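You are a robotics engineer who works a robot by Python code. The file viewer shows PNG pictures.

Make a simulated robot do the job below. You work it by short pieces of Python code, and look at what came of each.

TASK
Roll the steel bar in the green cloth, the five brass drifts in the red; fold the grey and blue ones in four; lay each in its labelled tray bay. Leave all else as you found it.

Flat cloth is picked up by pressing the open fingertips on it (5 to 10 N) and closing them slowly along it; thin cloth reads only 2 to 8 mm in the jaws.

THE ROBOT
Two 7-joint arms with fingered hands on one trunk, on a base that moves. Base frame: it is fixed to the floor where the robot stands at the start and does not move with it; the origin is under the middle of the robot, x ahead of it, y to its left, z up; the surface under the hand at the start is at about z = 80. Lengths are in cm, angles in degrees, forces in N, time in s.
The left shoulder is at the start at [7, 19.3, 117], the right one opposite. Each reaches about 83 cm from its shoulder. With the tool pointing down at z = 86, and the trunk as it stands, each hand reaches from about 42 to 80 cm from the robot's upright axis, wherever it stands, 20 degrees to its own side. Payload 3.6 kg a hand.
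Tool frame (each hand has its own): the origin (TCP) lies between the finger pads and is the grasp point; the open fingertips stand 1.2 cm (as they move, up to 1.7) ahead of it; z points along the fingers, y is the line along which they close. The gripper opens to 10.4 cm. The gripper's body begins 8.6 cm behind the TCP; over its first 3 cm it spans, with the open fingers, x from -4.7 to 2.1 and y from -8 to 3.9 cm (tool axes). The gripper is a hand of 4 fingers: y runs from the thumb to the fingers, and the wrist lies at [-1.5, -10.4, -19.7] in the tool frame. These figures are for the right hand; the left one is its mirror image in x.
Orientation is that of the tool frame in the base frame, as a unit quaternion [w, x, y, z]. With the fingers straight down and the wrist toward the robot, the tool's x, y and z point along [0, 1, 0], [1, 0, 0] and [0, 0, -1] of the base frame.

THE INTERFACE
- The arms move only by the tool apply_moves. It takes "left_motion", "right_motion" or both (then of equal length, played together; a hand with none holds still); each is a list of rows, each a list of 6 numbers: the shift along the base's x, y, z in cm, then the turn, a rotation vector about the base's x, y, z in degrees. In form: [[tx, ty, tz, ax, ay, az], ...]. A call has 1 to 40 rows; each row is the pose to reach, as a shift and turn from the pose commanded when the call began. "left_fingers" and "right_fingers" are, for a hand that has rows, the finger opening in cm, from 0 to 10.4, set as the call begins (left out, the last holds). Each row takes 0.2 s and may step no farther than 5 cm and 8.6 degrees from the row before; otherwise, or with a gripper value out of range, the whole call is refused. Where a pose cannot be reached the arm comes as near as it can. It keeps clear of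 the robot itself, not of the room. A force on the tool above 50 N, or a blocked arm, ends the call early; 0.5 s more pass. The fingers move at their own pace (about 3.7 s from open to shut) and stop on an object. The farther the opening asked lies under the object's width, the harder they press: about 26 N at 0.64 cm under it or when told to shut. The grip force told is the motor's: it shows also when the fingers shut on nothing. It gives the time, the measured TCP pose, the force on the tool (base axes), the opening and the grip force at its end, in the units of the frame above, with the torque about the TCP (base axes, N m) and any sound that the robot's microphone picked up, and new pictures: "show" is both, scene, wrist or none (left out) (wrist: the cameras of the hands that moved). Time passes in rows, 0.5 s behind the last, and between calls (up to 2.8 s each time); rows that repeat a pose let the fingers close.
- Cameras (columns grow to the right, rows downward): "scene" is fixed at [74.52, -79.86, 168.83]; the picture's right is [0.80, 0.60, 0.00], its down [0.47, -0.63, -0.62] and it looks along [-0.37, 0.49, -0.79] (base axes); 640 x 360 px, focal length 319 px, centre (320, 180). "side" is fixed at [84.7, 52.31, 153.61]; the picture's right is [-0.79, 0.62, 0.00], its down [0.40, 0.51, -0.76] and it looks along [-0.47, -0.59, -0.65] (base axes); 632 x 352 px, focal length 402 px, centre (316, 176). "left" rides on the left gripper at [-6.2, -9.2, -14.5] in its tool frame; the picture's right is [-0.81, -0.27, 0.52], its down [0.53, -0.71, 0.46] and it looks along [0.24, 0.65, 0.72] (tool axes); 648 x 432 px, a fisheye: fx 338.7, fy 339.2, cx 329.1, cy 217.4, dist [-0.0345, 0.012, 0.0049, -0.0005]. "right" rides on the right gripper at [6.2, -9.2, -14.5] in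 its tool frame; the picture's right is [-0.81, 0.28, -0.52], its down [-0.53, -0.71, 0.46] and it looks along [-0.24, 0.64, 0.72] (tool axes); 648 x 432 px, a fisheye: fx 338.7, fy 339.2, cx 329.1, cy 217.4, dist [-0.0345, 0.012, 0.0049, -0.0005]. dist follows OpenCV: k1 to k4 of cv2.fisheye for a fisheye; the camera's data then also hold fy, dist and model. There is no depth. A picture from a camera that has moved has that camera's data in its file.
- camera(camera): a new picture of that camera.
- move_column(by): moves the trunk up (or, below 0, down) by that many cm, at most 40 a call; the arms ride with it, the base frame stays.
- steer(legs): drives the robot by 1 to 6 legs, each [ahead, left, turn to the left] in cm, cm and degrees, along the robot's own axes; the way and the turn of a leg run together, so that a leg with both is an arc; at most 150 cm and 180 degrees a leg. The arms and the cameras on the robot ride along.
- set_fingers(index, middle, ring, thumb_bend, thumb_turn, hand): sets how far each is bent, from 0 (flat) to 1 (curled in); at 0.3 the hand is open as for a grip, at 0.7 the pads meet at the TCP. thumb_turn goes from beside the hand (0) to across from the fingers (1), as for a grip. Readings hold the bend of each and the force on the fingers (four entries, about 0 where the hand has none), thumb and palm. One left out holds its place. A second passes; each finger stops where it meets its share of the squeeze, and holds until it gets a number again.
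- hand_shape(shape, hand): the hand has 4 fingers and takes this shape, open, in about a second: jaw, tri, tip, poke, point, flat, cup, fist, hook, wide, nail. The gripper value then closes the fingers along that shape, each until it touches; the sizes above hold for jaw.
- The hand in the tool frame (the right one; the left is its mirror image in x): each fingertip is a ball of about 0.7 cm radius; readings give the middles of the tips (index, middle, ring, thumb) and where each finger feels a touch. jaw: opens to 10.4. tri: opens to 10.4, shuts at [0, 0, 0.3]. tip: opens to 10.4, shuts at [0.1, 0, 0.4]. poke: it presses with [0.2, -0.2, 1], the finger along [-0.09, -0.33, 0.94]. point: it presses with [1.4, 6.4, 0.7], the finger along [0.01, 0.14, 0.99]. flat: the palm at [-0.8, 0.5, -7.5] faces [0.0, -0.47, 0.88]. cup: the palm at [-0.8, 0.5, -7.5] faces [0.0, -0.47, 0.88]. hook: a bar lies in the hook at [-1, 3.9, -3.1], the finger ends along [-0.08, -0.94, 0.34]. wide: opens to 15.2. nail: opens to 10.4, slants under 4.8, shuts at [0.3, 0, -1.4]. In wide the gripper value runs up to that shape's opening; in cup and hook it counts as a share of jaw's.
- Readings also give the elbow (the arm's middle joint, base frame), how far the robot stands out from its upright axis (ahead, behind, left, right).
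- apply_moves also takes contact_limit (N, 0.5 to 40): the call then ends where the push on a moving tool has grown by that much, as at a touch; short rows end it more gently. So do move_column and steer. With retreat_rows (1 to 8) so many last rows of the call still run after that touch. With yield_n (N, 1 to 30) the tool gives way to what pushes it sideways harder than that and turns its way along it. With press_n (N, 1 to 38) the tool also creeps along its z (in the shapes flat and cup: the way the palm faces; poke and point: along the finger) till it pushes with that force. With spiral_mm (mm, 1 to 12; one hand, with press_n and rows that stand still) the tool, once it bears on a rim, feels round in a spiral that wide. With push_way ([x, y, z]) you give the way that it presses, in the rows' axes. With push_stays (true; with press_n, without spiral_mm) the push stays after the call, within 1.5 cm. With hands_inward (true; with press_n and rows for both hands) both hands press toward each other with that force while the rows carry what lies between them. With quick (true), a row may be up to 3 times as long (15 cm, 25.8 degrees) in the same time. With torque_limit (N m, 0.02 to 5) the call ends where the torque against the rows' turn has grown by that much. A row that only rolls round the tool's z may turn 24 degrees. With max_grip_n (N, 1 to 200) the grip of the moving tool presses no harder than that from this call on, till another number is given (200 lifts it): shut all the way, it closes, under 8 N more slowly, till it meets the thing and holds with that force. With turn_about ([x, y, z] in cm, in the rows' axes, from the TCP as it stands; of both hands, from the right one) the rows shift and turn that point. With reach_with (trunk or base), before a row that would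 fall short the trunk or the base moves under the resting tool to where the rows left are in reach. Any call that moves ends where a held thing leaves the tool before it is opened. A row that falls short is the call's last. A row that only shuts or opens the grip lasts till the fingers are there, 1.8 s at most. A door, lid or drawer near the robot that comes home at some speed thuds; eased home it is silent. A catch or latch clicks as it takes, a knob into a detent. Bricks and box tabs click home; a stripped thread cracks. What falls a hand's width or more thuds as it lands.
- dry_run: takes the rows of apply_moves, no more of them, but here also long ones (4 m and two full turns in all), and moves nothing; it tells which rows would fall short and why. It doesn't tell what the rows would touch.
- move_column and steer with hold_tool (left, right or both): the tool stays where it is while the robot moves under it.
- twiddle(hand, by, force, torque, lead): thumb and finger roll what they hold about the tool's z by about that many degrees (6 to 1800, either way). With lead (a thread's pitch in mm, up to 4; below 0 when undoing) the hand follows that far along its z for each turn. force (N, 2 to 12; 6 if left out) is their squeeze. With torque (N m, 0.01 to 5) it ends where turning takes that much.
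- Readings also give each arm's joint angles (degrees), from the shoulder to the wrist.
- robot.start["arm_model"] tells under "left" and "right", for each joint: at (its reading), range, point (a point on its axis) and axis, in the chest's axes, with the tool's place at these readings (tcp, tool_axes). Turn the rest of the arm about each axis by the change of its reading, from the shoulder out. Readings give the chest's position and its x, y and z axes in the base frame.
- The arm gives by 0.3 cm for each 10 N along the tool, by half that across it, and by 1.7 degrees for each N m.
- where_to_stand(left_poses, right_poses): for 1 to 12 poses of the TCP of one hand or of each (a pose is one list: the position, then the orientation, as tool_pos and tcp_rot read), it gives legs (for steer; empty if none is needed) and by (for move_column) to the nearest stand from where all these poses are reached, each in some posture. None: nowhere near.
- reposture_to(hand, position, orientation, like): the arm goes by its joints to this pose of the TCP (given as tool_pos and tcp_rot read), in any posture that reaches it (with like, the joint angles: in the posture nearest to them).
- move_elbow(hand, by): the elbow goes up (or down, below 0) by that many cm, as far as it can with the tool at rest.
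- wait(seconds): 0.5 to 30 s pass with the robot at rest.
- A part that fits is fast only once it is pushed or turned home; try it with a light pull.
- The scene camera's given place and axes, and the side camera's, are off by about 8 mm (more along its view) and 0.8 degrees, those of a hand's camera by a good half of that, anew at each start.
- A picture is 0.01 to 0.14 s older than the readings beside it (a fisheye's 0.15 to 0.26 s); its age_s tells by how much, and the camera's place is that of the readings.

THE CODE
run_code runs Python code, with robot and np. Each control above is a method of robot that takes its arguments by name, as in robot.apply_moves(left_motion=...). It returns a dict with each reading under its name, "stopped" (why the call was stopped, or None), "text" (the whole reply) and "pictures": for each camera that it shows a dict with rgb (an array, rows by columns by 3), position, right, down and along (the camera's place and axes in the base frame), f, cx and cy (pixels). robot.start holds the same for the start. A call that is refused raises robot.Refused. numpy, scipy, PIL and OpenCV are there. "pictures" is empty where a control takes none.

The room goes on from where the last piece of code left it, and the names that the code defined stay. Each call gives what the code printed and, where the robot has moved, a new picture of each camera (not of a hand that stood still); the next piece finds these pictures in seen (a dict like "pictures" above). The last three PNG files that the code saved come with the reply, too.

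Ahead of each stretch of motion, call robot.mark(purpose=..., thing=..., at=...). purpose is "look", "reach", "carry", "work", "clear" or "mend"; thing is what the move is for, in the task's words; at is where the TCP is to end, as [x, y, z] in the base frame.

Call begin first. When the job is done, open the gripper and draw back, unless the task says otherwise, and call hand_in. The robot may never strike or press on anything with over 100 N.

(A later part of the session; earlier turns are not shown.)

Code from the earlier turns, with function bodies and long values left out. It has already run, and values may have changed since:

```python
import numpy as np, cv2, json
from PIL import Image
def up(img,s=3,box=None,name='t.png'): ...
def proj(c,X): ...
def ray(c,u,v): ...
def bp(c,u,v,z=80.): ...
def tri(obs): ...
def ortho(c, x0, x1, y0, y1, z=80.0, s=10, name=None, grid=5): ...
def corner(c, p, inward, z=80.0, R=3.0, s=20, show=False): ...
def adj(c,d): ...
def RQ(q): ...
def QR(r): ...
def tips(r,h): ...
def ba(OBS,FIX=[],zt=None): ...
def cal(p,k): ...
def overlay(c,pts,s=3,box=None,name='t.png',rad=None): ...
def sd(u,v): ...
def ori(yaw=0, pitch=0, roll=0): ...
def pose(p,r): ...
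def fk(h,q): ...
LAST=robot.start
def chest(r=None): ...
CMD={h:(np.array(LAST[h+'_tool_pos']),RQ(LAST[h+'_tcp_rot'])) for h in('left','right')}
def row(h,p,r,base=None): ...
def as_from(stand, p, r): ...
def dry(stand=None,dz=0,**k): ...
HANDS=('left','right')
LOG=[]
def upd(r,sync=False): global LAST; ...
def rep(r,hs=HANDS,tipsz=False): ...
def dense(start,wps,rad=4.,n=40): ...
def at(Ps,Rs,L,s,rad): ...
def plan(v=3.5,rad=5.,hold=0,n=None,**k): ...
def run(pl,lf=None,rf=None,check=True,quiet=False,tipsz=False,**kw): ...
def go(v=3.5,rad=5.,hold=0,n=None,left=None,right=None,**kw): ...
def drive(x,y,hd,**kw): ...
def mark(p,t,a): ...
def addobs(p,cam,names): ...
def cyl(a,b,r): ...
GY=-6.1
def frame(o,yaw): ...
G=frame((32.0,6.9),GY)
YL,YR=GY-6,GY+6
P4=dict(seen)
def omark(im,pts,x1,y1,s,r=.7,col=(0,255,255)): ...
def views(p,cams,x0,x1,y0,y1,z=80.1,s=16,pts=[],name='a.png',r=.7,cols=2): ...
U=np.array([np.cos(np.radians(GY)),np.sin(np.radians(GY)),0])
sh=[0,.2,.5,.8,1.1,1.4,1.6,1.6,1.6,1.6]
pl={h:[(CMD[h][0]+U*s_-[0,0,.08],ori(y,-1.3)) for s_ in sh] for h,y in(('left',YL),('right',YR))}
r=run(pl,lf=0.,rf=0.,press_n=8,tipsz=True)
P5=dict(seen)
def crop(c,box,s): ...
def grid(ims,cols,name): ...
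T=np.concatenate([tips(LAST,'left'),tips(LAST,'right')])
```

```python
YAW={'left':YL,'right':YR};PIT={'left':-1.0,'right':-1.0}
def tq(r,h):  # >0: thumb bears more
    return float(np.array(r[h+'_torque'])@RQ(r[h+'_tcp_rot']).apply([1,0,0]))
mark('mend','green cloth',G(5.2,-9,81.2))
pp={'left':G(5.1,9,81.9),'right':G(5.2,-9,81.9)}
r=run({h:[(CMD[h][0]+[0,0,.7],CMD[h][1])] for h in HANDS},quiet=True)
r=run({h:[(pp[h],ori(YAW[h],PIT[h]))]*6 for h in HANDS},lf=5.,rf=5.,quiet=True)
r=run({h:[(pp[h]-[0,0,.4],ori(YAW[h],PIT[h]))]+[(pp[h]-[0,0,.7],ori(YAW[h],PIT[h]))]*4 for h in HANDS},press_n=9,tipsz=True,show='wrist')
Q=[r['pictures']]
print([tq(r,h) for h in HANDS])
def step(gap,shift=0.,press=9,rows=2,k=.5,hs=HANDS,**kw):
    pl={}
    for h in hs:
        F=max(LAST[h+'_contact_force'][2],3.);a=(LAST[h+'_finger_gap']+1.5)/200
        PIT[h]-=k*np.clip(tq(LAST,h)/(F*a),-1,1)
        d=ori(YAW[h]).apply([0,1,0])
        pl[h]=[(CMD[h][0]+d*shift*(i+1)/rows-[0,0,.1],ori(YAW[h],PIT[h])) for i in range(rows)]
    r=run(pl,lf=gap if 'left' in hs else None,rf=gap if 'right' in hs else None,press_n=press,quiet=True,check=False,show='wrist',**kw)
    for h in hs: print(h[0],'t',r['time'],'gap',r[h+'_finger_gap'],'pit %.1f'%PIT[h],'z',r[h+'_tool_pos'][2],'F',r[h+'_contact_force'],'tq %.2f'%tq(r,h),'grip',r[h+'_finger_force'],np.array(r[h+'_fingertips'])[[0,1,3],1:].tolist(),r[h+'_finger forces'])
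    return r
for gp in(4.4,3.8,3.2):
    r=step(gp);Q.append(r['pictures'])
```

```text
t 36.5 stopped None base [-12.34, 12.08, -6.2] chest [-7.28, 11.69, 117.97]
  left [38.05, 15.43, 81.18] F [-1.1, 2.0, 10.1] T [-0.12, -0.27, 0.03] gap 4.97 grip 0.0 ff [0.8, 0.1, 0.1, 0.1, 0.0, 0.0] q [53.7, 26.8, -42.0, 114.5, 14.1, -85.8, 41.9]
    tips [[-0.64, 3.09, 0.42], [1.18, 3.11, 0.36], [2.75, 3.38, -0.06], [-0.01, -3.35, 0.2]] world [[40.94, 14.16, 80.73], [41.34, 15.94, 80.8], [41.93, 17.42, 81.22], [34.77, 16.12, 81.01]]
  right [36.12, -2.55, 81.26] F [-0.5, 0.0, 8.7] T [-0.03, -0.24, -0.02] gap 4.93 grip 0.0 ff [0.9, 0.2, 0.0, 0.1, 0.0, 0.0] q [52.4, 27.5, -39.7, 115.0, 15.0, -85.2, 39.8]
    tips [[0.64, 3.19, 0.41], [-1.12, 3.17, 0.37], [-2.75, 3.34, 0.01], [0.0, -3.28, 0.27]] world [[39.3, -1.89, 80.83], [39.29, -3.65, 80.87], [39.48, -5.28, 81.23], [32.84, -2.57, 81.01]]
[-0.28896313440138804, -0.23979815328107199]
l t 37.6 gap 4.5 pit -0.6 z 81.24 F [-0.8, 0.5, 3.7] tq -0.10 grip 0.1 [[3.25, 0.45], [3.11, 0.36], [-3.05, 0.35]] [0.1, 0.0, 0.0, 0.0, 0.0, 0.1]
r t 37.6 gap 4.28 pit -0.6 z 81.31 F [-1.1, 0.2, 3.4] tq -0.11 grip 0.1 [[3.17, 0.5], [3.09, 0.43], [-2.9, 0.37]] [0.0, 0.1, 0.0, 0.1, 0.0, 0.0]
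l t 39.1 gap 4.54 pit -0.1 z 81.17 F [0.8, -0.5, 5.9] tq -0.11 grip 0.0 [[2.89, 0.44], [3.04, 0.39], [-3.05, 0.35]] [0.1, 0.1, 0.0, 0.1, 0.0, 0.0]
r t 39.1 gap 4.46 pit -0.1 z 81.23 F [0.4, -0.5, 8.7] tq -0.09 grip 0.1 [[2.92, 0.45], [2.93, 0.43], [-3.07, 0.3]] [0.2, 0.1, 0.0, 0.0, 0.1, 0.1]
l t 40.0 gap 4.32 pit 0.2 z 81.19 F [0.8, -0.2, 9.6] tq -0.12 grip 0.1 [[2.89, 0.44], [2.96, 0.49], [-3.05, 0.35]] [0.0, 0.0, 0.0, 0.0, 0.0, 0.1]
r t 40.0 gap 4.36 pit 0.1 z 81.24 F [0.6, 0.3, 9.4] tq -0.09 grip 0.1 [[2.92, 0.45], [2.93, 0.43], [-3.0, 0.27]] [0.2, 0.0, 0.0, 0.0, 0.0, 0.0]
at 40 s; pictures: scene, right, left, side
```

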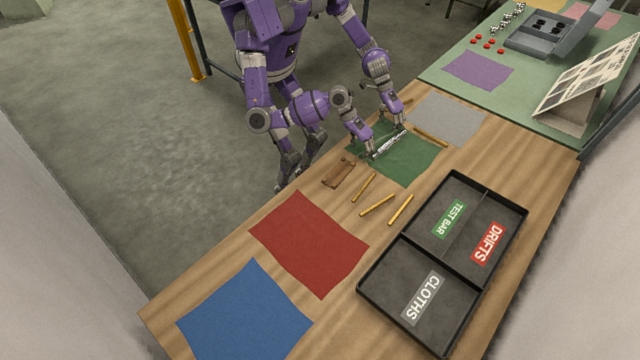

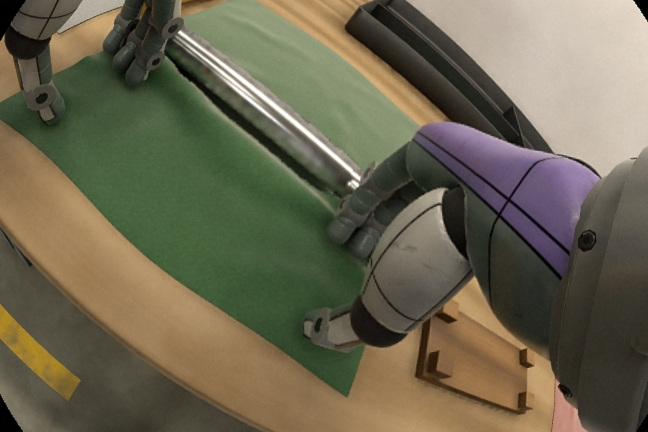

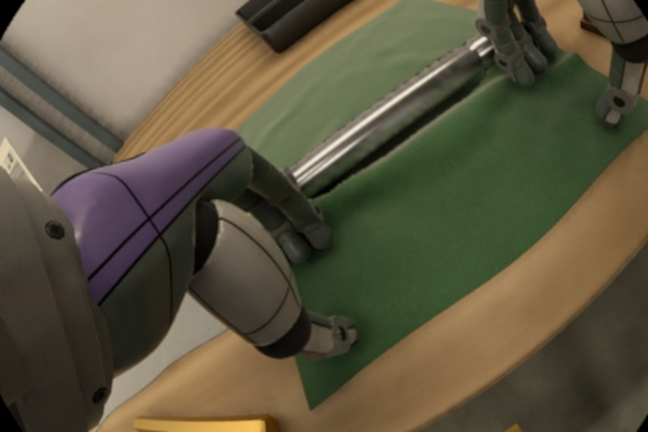

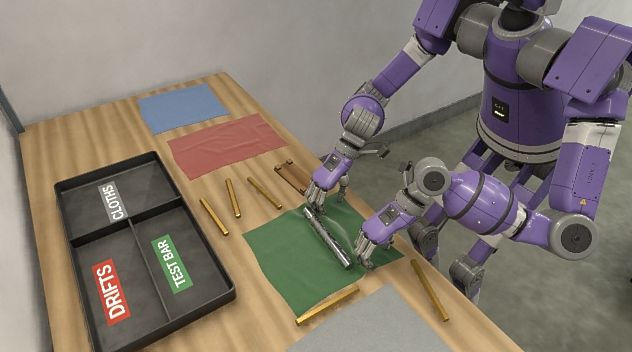

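```python
P6=dict(seen)
ims=[ortho(cal(q,'right'),26,66,-14,24,z=80.1,s=14) for q in [P5]+Q]+[ortho(cal(P6,'side'),26,66,-14,24,z=80.1,s=14)]
grid(ims,3,'a.png')
grid([crop(Q[0]['right'],(0,0,420,420),2.2),crop(Q[-1]['right'],(0,0,420,420),2.2)],2,'b.png')
grid([crop(P5['side'],(220,170,420,330),4.5),crop(P6['side'],(220,170,420,330),4.5)],2,'c.png')
for l in LOG[-7:]: print(l['time'],l['stopped'],l['right_tool_pos'],l['right_finger_gap'],l['right_finger_force'],l['right_bend'],l['right_contact_force'],l['left_contact_force'])
print(LAST['text'])
```

```text
31.1 None [36.46, -2.56, 81.2] 0.0 26.3 [0.7, 0.71, 0.72, 0.7, 1.0] [2.0, 0.2, 5.5] [-0.5, -1.9, 7.9]
33.1 None [36.34, -2.62, 81.53] 0.0 26.6 [0.7, 0.71, 0.72, 0.7, 1.0] [-0.3, 0.1, 0.2] [0.0, 0.1, 0.2]
35.0 None [36.11, -2.59, 81.56] 5.0 0.0 [0.51, 0.51, 0.51, 0.5, 1.0] [0.0, 0.0, 0.3] [0.1, 0.1, 0.0]
36.5 None [36.12, -2.55, 81.26] 4.93 0.0 [0.51, 0.51, 0.51, 0.52, 1.0] [-0.5, 0.0, 8.7] [-1.1, 2.0, 10.1]
37.6 stopped in row 2 (left hand): the held thing left the tool; the commanded pose is now the measured one [36.36, -2.57, 81.31] 4.28 0.1 [0.5, 0.52, 0.53, 0.55, 1.0] [-1.1, 0.2, 3.4] [-0.8, 0.5, 3.7]
39.1 None [36.48, -2.56, 81.23] 4.46 0.1 [0.53, 0.53, 0.53, 0.53, 1.0] [0.4, -0.5, 8.7] [0.8, -0.5, 5.9]
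40.0 None [36.48, -2.62, 81.24] 4.36 0.1 [0.53, 0.53, 0.53, 0.52, 1.0] [0.6, 0.3, 9.4] [0.8, -0.2, 9.6]
time: 40.0
left_tool_pos: [38.24, 15.28, 81.19]
left_tcp_rot: [0.003, 0.778, 0.629, 0.003]
left_contact_force: [0.8, -0.2, 9.6]
left_torque: [-0.04, -0.11, -0.02]
left_finger_gap: 4.32
left_finger_force: 0.1
left_shape: jaw
left_bend: [0.53, 0.53, 0.53, 0.52, 1.0]
left_finger forces: [0.0, 0.0, 0.0, 0.0, 0.0, 0.1]
left_fingertips: [[-0.64, 2.89, 0.44], [1.09, 2.96, 0.49], [2.83, 2.98, -0.04], [-0.07, -3.05, 0.35]]
left_joint angles: [53.4, 26.8, -41.9, 114.6, 13.5, -84.8, 42.1]
left_elbow: [12.2, 41.4, 92.0]
right_tool_pos: [36.48, -2.62, 81.24]
right_tcp_rot: [0.003, 0.708, 0.706, 0.001]
right_contact_force: [0.6, 0.3, 9.4]
right_torque: [-0.08, -0.09, 0.03]
right_finger_gap: 4.36
right_finger_force: 0.1
right_shape: jaw
right_bend: [0.53, 0.53, 0.53, 0.52, 1.0]
right_finger forces: [0.2, 0.0, 0.0, 0.0, 0.0, 0.0]
right_fingertips: [[0.52, 2.92, 0.45], [-1.18, 2.93, 0.43], [-2.8, 2.89, -0.07], [-0.04, -3.0, 0.27]]
right_joint angles: [52.3, 27.3, -39.7, 114.7, 14.3, -84.6, 40.0]
right_elbow: [5.0, -21.7, 91.9]
left joints allow a turn about the tool's z of: [210.0, -70.0]
right joints allow a turn about the tool's z of: [70.0, -210.0]
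trunk travel left (down, up): [-40.3, 13.3]
robot x, y, heading: [-12.33, 12.08, -6.2]
stands out: [57.0, 26.0, 39.0, 39.0]
chest position: [-7.25, 11.67, 117.97]
chest axes: [[0.8786, -0.0946, -0.4682], [0.107, 0.9943, 0.0], [0.4655, -0.0501, 0.8836]]
at 40 s; pictures: a.png, b.png, c.png
```

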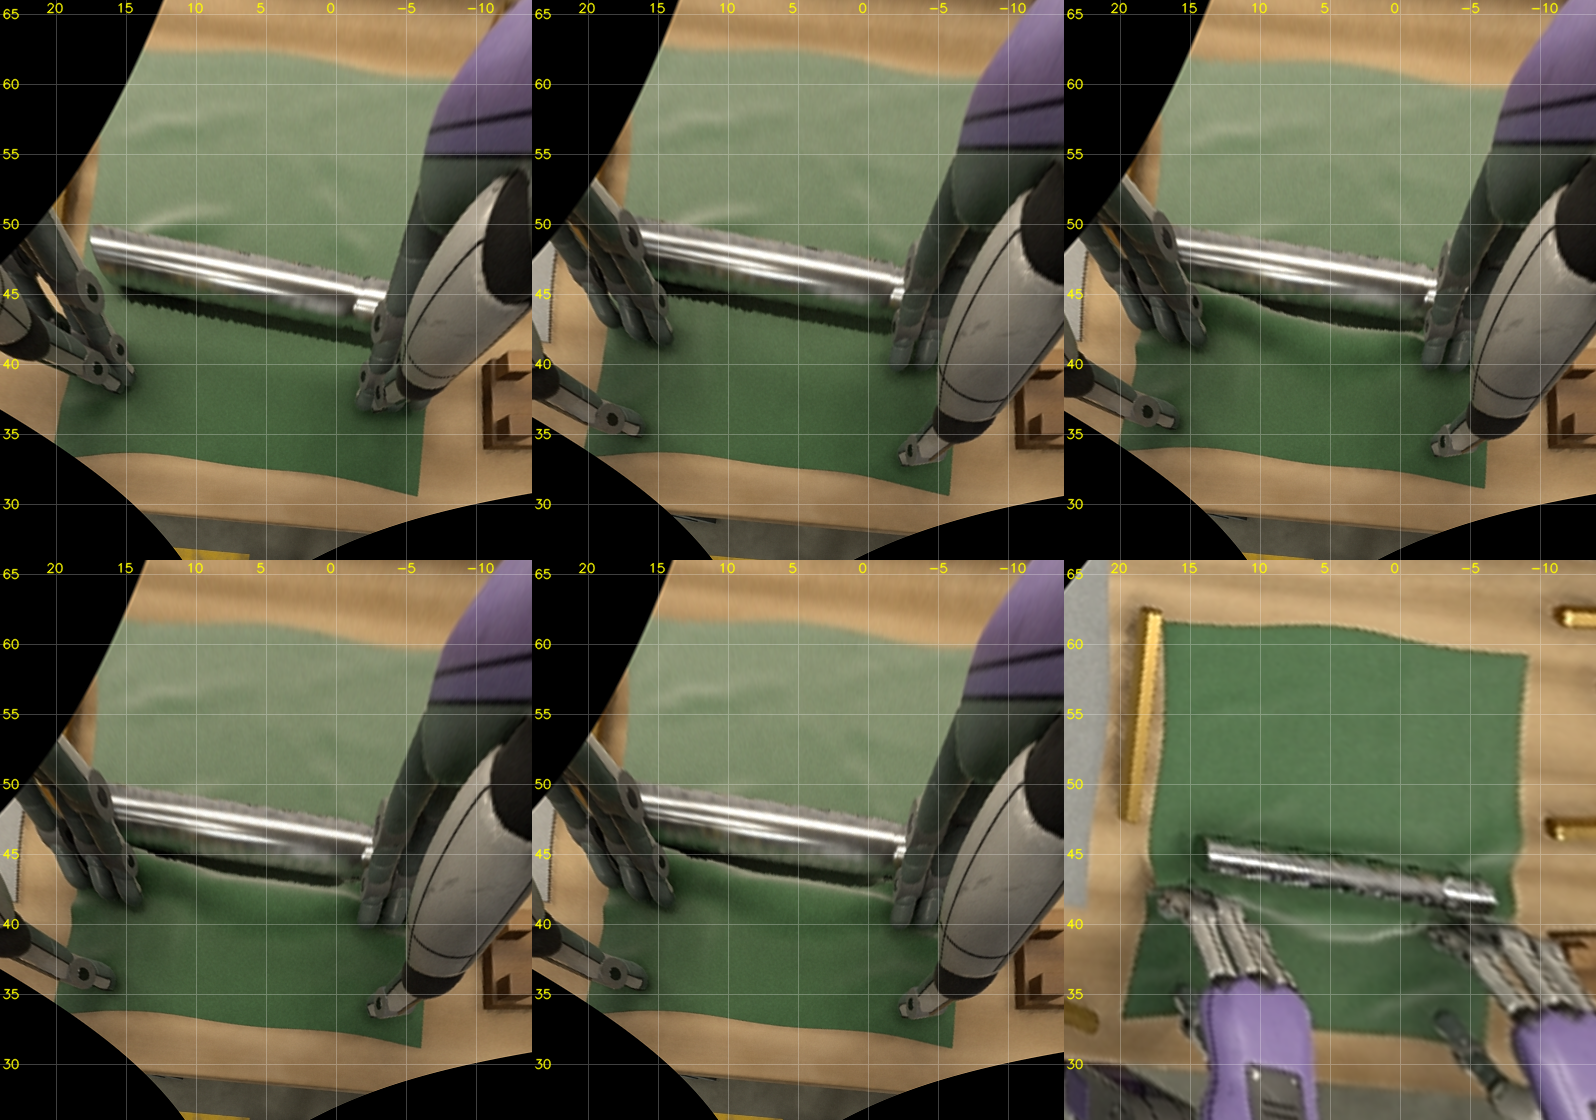

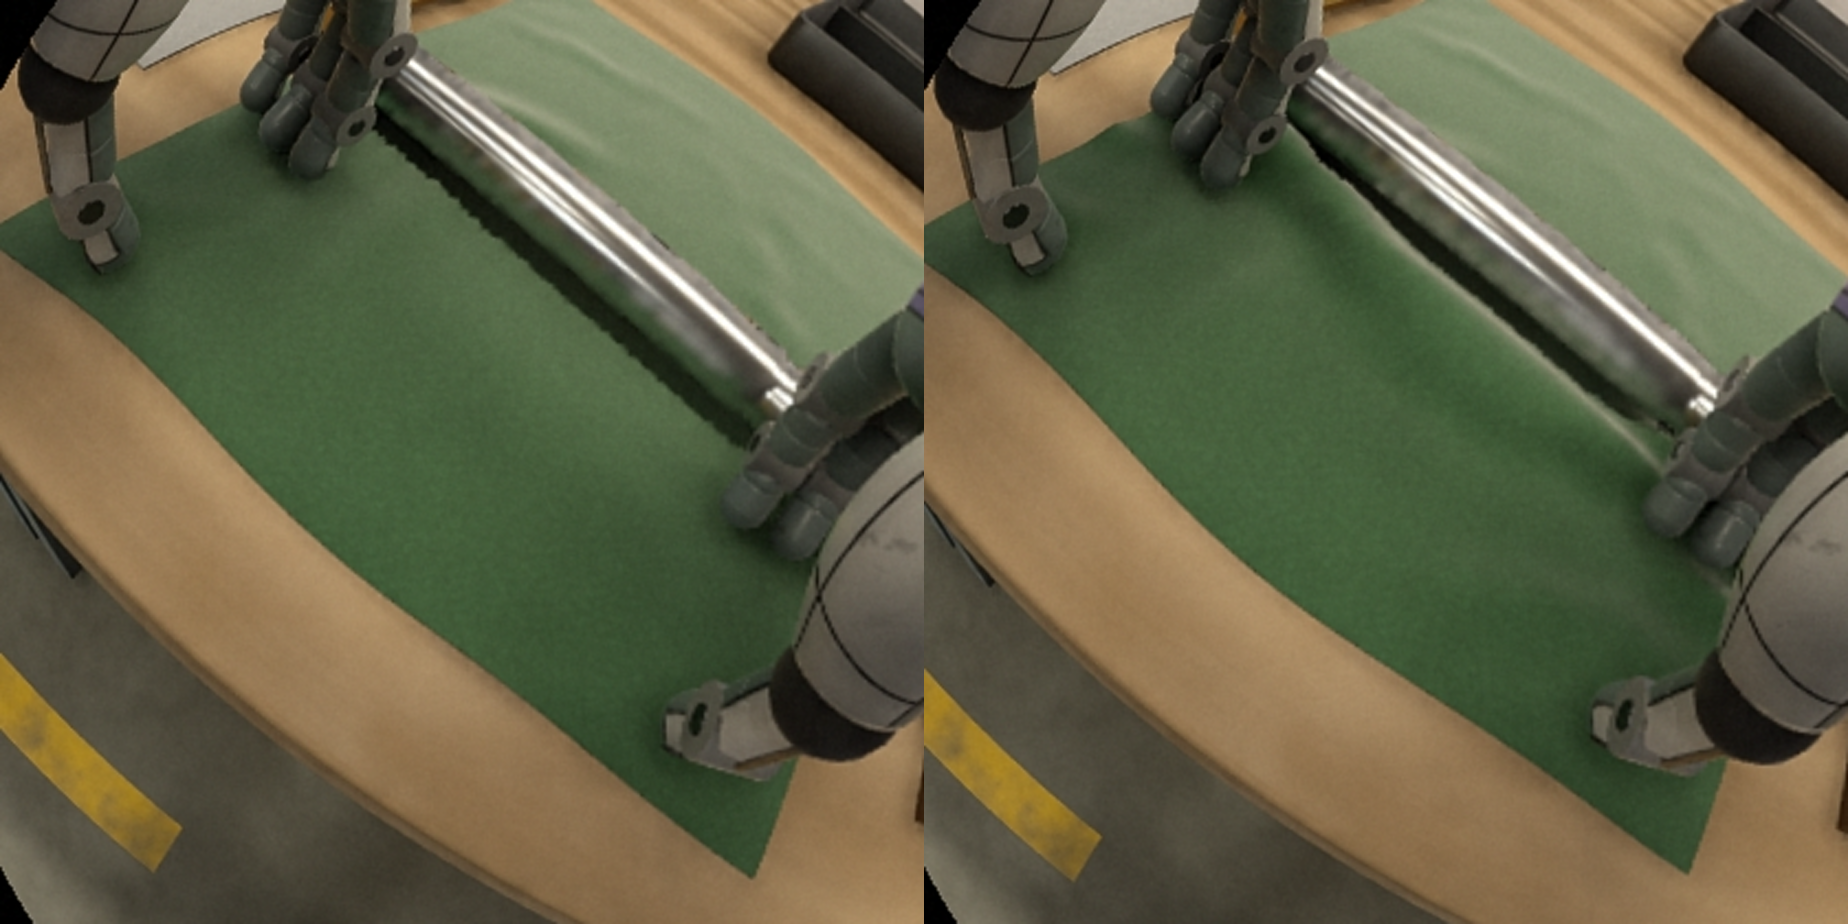

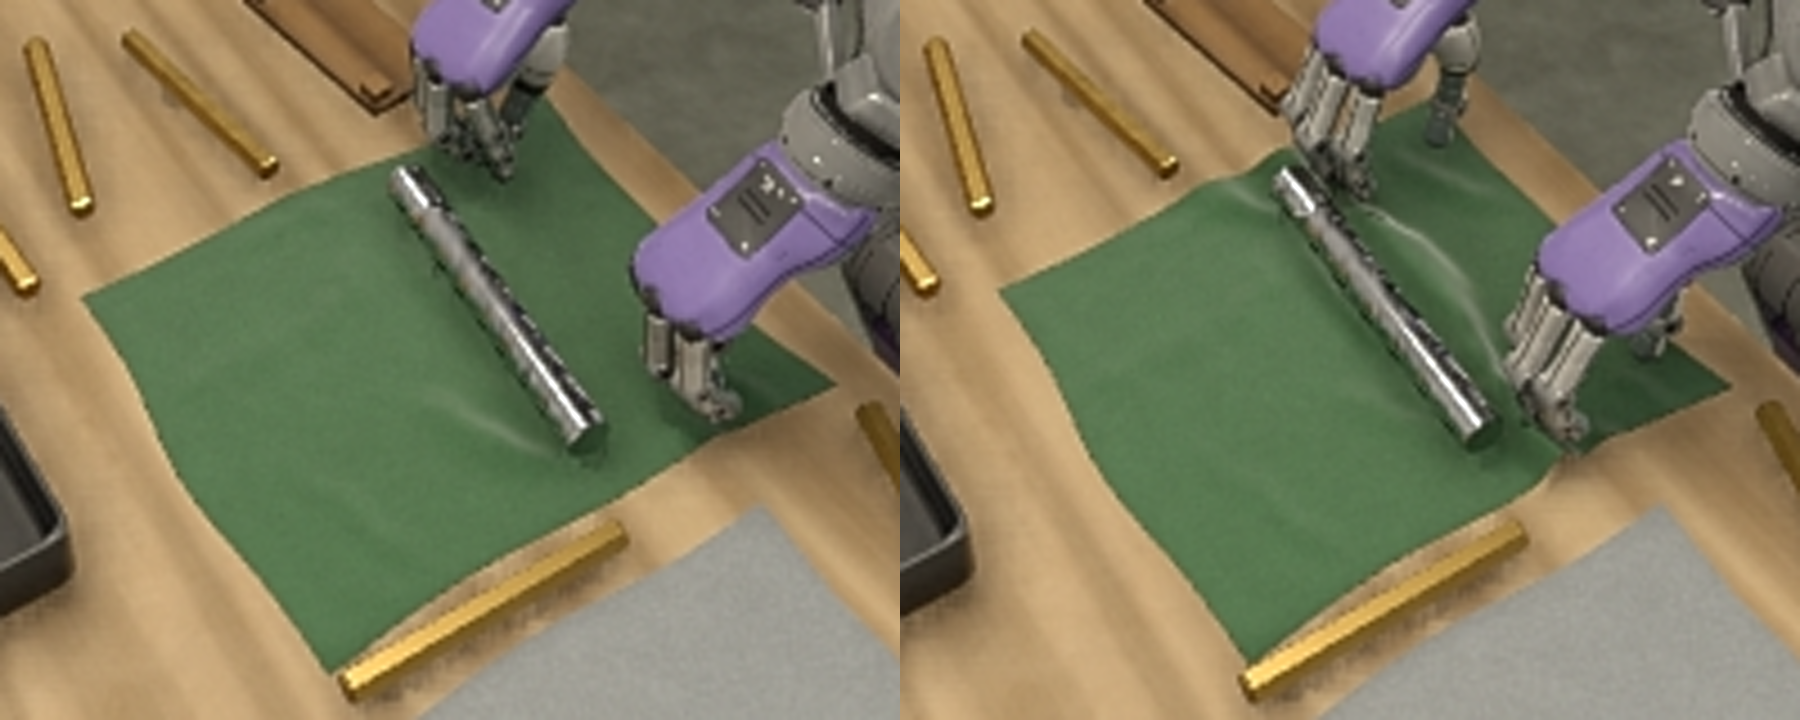

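```python
PIT={'left':.4,'right':.3}
pl={h:[(CMD[h][0],ori(YAW[h],PIT[h]))]*14 for h in HANDS}
mark('work','green cloth',CMD['right'][0])
r=run(pl,lf=0.,rf=0.,press_n=9,max_grip_n=7,tipsz=True,check=False)
print([tq(r,h) for h in HANDS])
```

```text
t 43.0 stopped None base [-12.34, 12.08, -6.2] chest [-7.24, 11.68, 117.97]
  left [38.21, 15.28, 81.18] F [-0.3, 0.5, 9.8] T [0.02, 0.08, -0.01] gap 4.39 grip 0.1 ff [0.0, 0.1, 0.0, 0.1, 0.5, 0.0] q [53.5, 26.7, -41.8, 114.3, 14.0, -85.2, 41.9]
    tips [[-0.64, 2.89, 0.44], [1.09, 2.96, 0.49], [2.83, 2.98, -0.04], [-0.07, -3.05, 0.35]] world [[40.9, 14.05, 80.74], [41.33, 15.73, 80.68], [41.72, 17.42, 81.21], [35.21, 15.85, 80.83]]
  right [36.48, -2.54, 81.23] F [1.1, 0.6, 8.6] T [-0.05, 0.03, -0.02] gap 4.54 grip 0.0 ff [0.0, 0.0, 0.0, 0.0, 0.0, 0.0] q [52.3, 27.2, -39.6, 114.6, 14.4, -84.6, 40.0]
    tips [[0.56, 2.87, 0.25], [-1.18, 2.93, 0.43], [-2.8, 2.89, -0.07], [-0.04, -3.0, 0.27]] world [[39.35, -1.99, 80.99], [39.41, -3.73, 80.81], [39.36, -5.35, 81.31], [33.48, -2.57, 80.95]]
[0.08242998982941796, 0.0298583577906216]
at 43 s; pictures: scene, side
```

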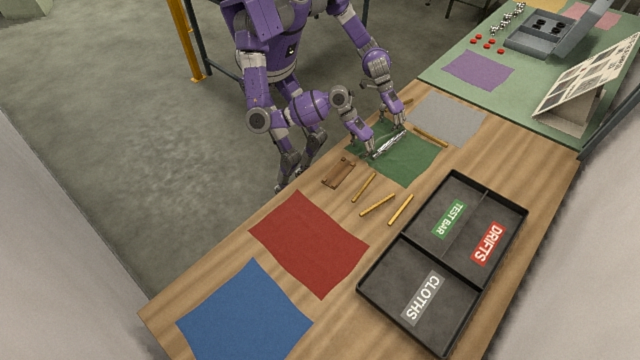

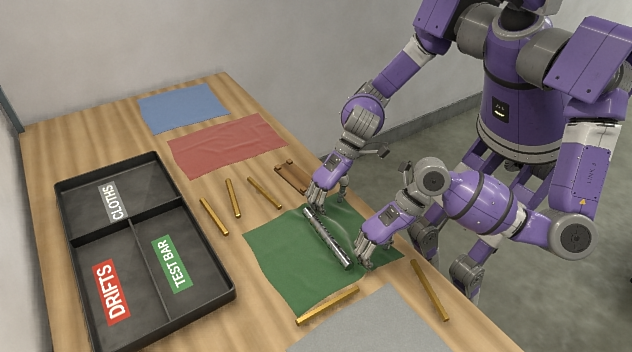

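```python
print(LAST['text']); print(LOG[-4]['text'][-700:])
```

```text
time: 43.0
left_tool_pos: [38.21, 15.28, 81.18]
left_tcp_rot: [0.0, 0.778, 0.629, -0.001]
left_contact_force: [-0.3, 0.5, 9.8]
left_mean force: [0.25, 0.15, 9.13]
left_torque: [0.02, 0.08, -0.01]
left_finger_gap: 4.39
left_finger_force: 0.1
left_shape: jaw
left_bend: [0.53, 0.53, 0.53, 0.54, 1.0]
left_finger forces: [0.0, 0.1, 0.0, 0.1, 0.5, 0.0]
left_fingertips: [[-0.64, 2.89, 0.44], [1.09, 2.96, 0.49], [2.83, 2.98, -0.04], [-0.07, -3.05, 0.35]]
left_touch: [-, -, -, [-0.41, -3.37, 1.18]]
left_joint angles: [53.5, 26.7, -41.8, 114.3, 14.0, -85.2, 41.9]
left_elbow: [12.3, 41.3, 92.0]
right_tool_pos: [36.48, -2.54, 81.23]
right_tcp_rot: [0.001, 0.708, 0.706, 0.001]
right_contact_force: [1.1, 0.6, 8.6]
right_mean force: [0.14, 0.23, 8.95]
right_torque: [-0.05, 0.03, -0.02]
right_finger_gap: 4.54
right_finger_force: 0.0
right_shape: jaw
right_bend: [0.53, 0.53, 0.53, 0.52, 1.0]
right_finger forces: [0.0, 0.0, 0.0, 0.0, 0.0, 0.0]
right_fingertips: [[0.56, 2.87, 0.25], [-1.18, 2.93, 0.43], [-2.8, 2.89, -0.07], [-0.04, -3.0, 0.27]]
right_joint angles: [52.3, 27.2, -39.6, 114.6, 14.4, -84.6, 40.0]
right_elbow: [5.0, -21.7, 91.9]
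left joints allow a turn about the tool's z of: [210.0, -70.0]
right joints allow a turn about the tool's z of: [70.0, -210.0]
trunk travel left (down, up): [-40.3, 13.3]
robot x, y, heading: [-12.34, 12.08, -6.2]
stands out: [57.0, 26.0, 39.0, 39.0]
chest position: [-7.24, 11.68, 117.97]
chest axes: [[0.8786, -0.0946, -0.4682], [0.107, 0.9943, -0.0001], [0.4655, -0.05, 0.8836]]
0.0, 0.1, 0.0, 0.0]
right_fingertips: [[0.62, 3.17, 0.5], [-1.14, 3.09, 0.43], [-2.8, 2.89, -0.07], [-0.09, -2.9, 0.37]]
right_joint angles: [52.6, 27.2, -39.7, 114.8, 14.7, -85.3, 40.1]
right_elbow: [5.1, -21.7, 91.9]
left joints allow a turn about the tool's z of: [210.0, -70.0]
right joints allow a turn about the tool's z of: [70.0, -210.0]
trunk travel left (down, up): [-40.3, 13.3]
robot x, y, heading: [-12.34, 12.08, -6.2]
stands out: [57.0, 26.0, 39.0, 39.0]
chest position: [-7.2, 11.66, 117.96]
chest axes: [[0.8783, -0.0946, -0.4686], [0.1071, 0.9943, 0.0], [0.466, -0.0502, 0.8834]]
stopped in row 2 (left hand): the held thing left the tool; the commanded pose is now the measured one
at 43 s; pictures: none, as the robot has not moved
```

```python
r=run({h:[CMD[h]] for h in HANDS},lf=0.,rf=0.,max_grip_n=200,tipsz=True,check=False)
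print([tq(r,h) for h in HANDS]);print([(k,r[k]) for k in r if 'touch' in k or 'bend' in k])
```

```text
t 43.3 stopped None base [-12.34, 12.08, -6.2] chest [-7.25, 11.68, 117.97]
  left [38.21, 15.28, 81.18] F [-0.2, 0.7, 9.6] T [0.0, 0.08, -0.02] gap 4.39 grip 0.0 ff [0.0, 0.0, 0.0, 0.1, 0.5, 0.0] q [53.5, 26.7, -41.8, 114.3, 14.0, -85.2, 41.9]
    tips [[-0.64, 2.89, 0.44], [1.09, 2.96, 0.49], [2.83, 2.98, -0.04], [-0.07, -3.05, 0.35]] world [[40.9, 14.05, 80.74], [41.33, 15.73, 80.68], [41.72, 17.42, 81.21], [35.21, 15.85, 80.83]]
  right [36.48, -2.54, 81.23] F [1.0, 0.5, 8.5] T [-0.04, 0.01, -0.01] gap 4.54 grip 0.0 ff [0.0, 0.0, 0.0, 0.0, 0.0, 0.1] q [52.3, 27.2, -39.6, 114.6, 14.3, -84.6, 40.0]
    tips [[0.56, 2.87, 0.25], [-1.18, 2.93, 0.43], [-2.8, 2.89, -0.07], [-0.04, -3.0, 0.27]] world [[39.35, -1.99, 80.99], [39.41, -3.73, 80.81], [39.36, -5.35, 81.31], [33.48, -2.57, 80.95]]
[0.0782565744120944, 0.00988676625634439]
[('left_bend', [0.53, 0.53, 0.53, 0.54, 1.0]), ('left_touch', [None, None, None, [-0.41, -3.41, 1.25]]), ('right_bend', [0.53, 0.53, 0.53, 0.52, 1.0])]
at 43 s; pictures: scene, side
```

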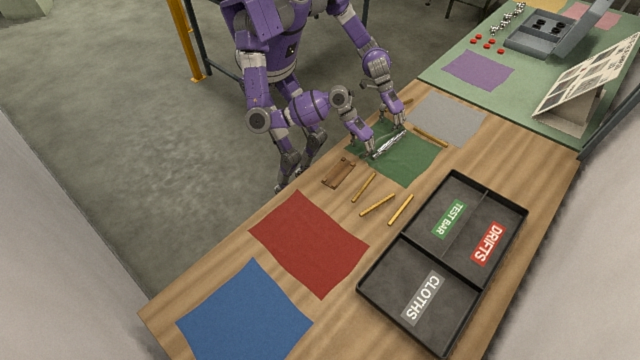

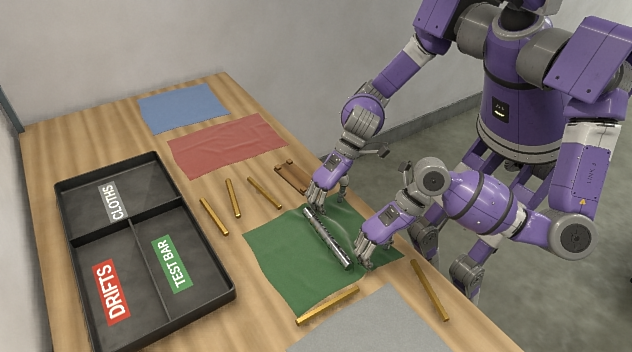

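```python
mark('mend','green cloth',CMD['right'][0])
r=run({h:[CMD[h]]*3 for h in HANDS},lf=5.,rf=5.,press_n=8,tipsz=True,check=False)
print([tq(r,h) for h in HANDS]);print([(k,r[k]) for k in r if 'touch' in k or 'bend' in k])
```

```text
t 44.6 stopped None base [-12.33, 12.08, -6.2] chest [-7.24, 11.67, 117.97]
  left [38.22, 15.28, 81.17] F [-0.5, 0.0, 7.2] T [0.0, 0.06, -0.01] gap 5.26 grip 4.3 ff [0.1, 0.0, 0.0, 0.0, 0.0, 0.0] q [53.4, 26.8, -41.8, 114.4, 13.9, -85.0, 41.9]
    tips [[-0.51, 3.28, 0.4], [1.12, 3.42, 0.35], [2.79, 3.19, -0.01], [-0.05, -3.41, 0.37]] world [[41.32, 14.09, 80.78], [41.8, 15.66, 80.82], [41.92, 17.34, 81.17], [34.88, 15.94, 80.79]]
  right [36.39, -2.55, 81.25] F [-0.1, 0.6, 7.2] T [-0.03, 0.0, 0.01] gap 5.08 grip 0.1 ff [0.0, 0.1, 0.0, 0.0, 0.0, 0.1] q [52.3, 27.3, -39.6, 114.8, 14.4, -84.7, 40.0]
    tips [[0.65, 3.13, 0.45], [-1.09, 3.22, 0.33], [-2.77, 3.26, 0.04], [0.03, -3.41, 0.29]] world [[39.52, -1.91, 80.81], [39.61, -3.65, 80.93], [39.64, -5.33, 81.22], [32.98, -2.51, 80.95]]
[0.058709320332091176, -8.48252779328241e-05]
[('left_bend', [0.5, 0.5, 0.51, 0.5, 1.0]), ('right_bend', [0.51, 0.51, 0.51, 0.5, 1.0])]
at 45 s; pictures: scene, right, left, side
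```

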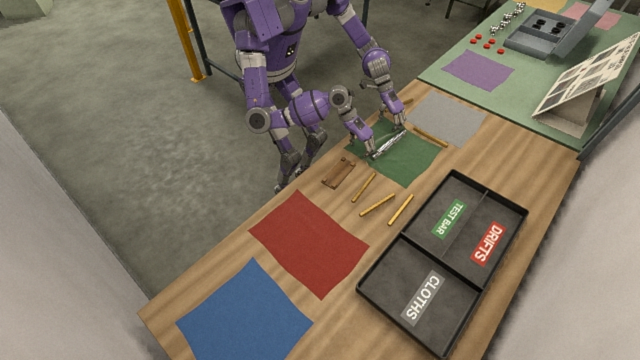

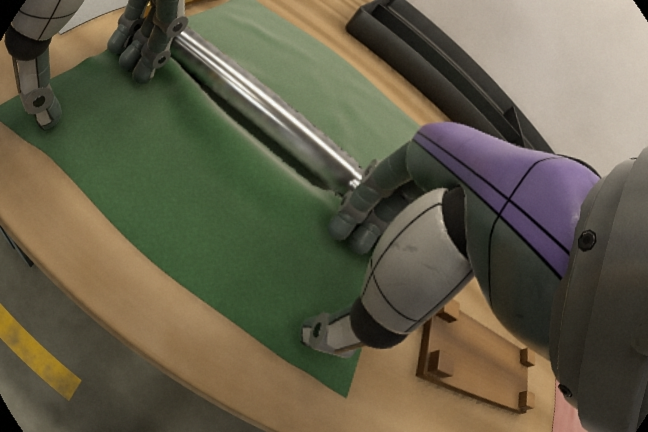

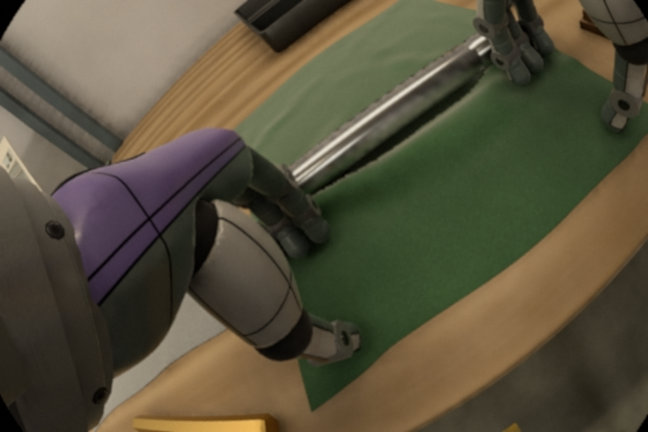

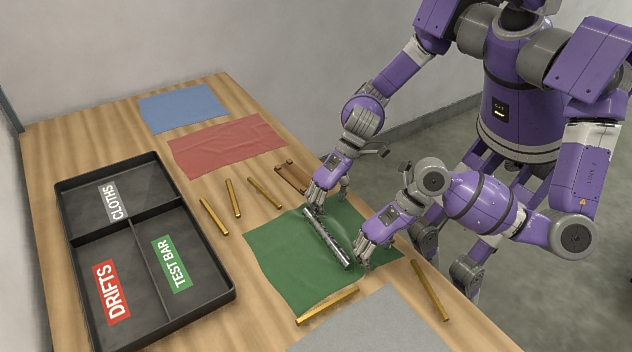

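```python
mark('work','green cloth',CMD['right'][0])
r=run({h:[CMD[h]]*12 for h in HANDS},lf=0.,rf=0.,press_n=8,tipsz=True,check=False)
print([tq(r,h) for h in HANDS]);print([(k,r[k]) for k in r if 'touch' in k or 'bend' in k])
```

```text
t 49.9 stopped None base [-12.33, 12.08, -6.2] chest [-7.21, 11.68, 117.97]
  left [38.24, 15.3, 81.19] F [1.0, 0.2, 8.0] T [-0.11, -0.04, -0.01] gap 0.22 grip 26.0 ff [0.3, 0.0, 0.1, 0.0, 0.1, 0.0] q [53.3, 26.8, -41.6, 114.5, 13.9, -84.9, 41.9]
    tips [[-0.99, 1.01, 0.43], [1.17, 0.57, 0.31], [2.76, 0.31, 0.01], [0.0, 0.6, -0.31]] world [[39.02, 14.12, 80.77], [39.04, 16.32, 80.88], [39.12, 17.93, 81.17], [38.83, 15.18, 81.5]]
  right [36.44, -2.53, 80.81] F [1.5, 1.1, 7.3] T [-0.1, 0.03, 0.02] gap 0.0 grip 26.2 ff [0.0, 0.0, 0.0, 0.0, 0.0, 0.0] q [51.8, 27.3, -39.6, 114.3, 14.4, -83.8, 39.9]
    tips [[0.39, -0.24, -0.11], [-1.02, -0.84, -0.05], [-2.76, -0.01, -0.08], [-0.29, 1.93, -0.89]] world [[36.2, -2.14, 80.92], [35.6, -3.55, 80.86], [36.43, -5.29, 80.88], [38.37, -2.82, 81.7]]
[-0.061974103944445545, 0.030056456937081127]
[('left_bend', [0.67, 0.71, 0.71, 0.75, 1.0]), ('left_touch', [[-0.57, 1.15, 1.07], None, None, None]), ('right_bend', [0.74, 0.74, 0.72, 0.76, 1.0])]
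at 50 s; pictures: scene, right, left, side
```

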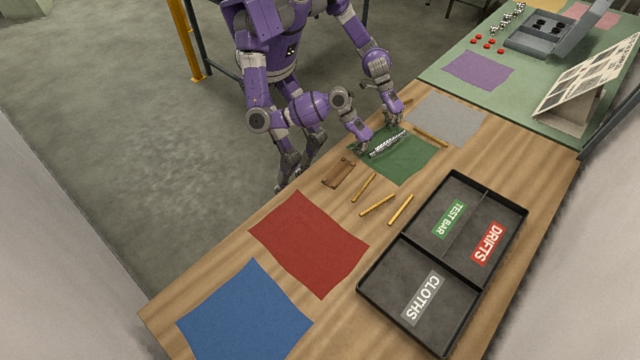

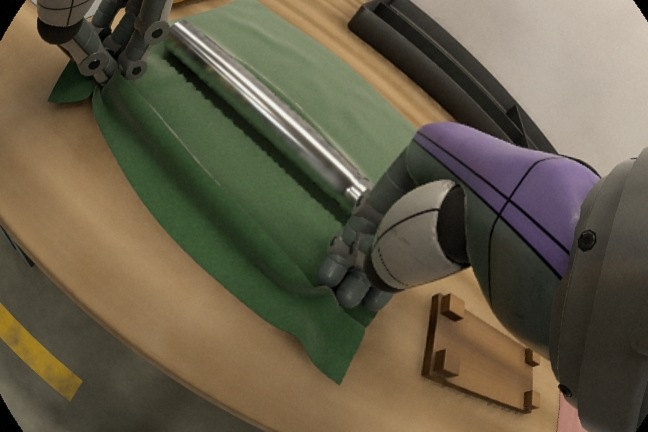

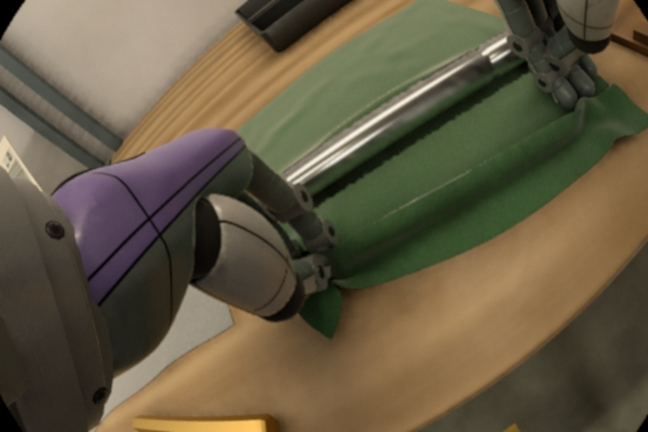

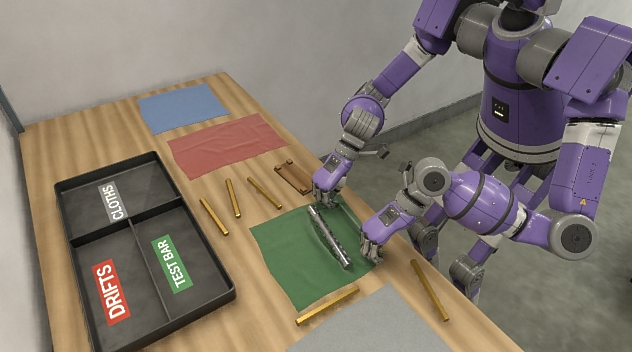

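```python
P7=dict(seen)
grid([crop(P7['right'],(20,0,200,135),5),crop(P7['left'],(468,20,648,155),5),crop(P7['left'],(230,210,410,345),5),crop(P7['right'],(260,230,440,365),5)],2,'a.png')
T=np.concatenate([tips(LAST,'left'),tips(LAST,'right')])
views(P7,['left','right'],26,66,-14,24,s=22,pts=T,name='b.png')
grid([crop(P7['side'],(240,180,400,320),6),crop(P7['scene'],(335,100,455,200),8)],2,'c.png')
```

```text
at 50 s; pictures: a.png, b.png, c.png
```

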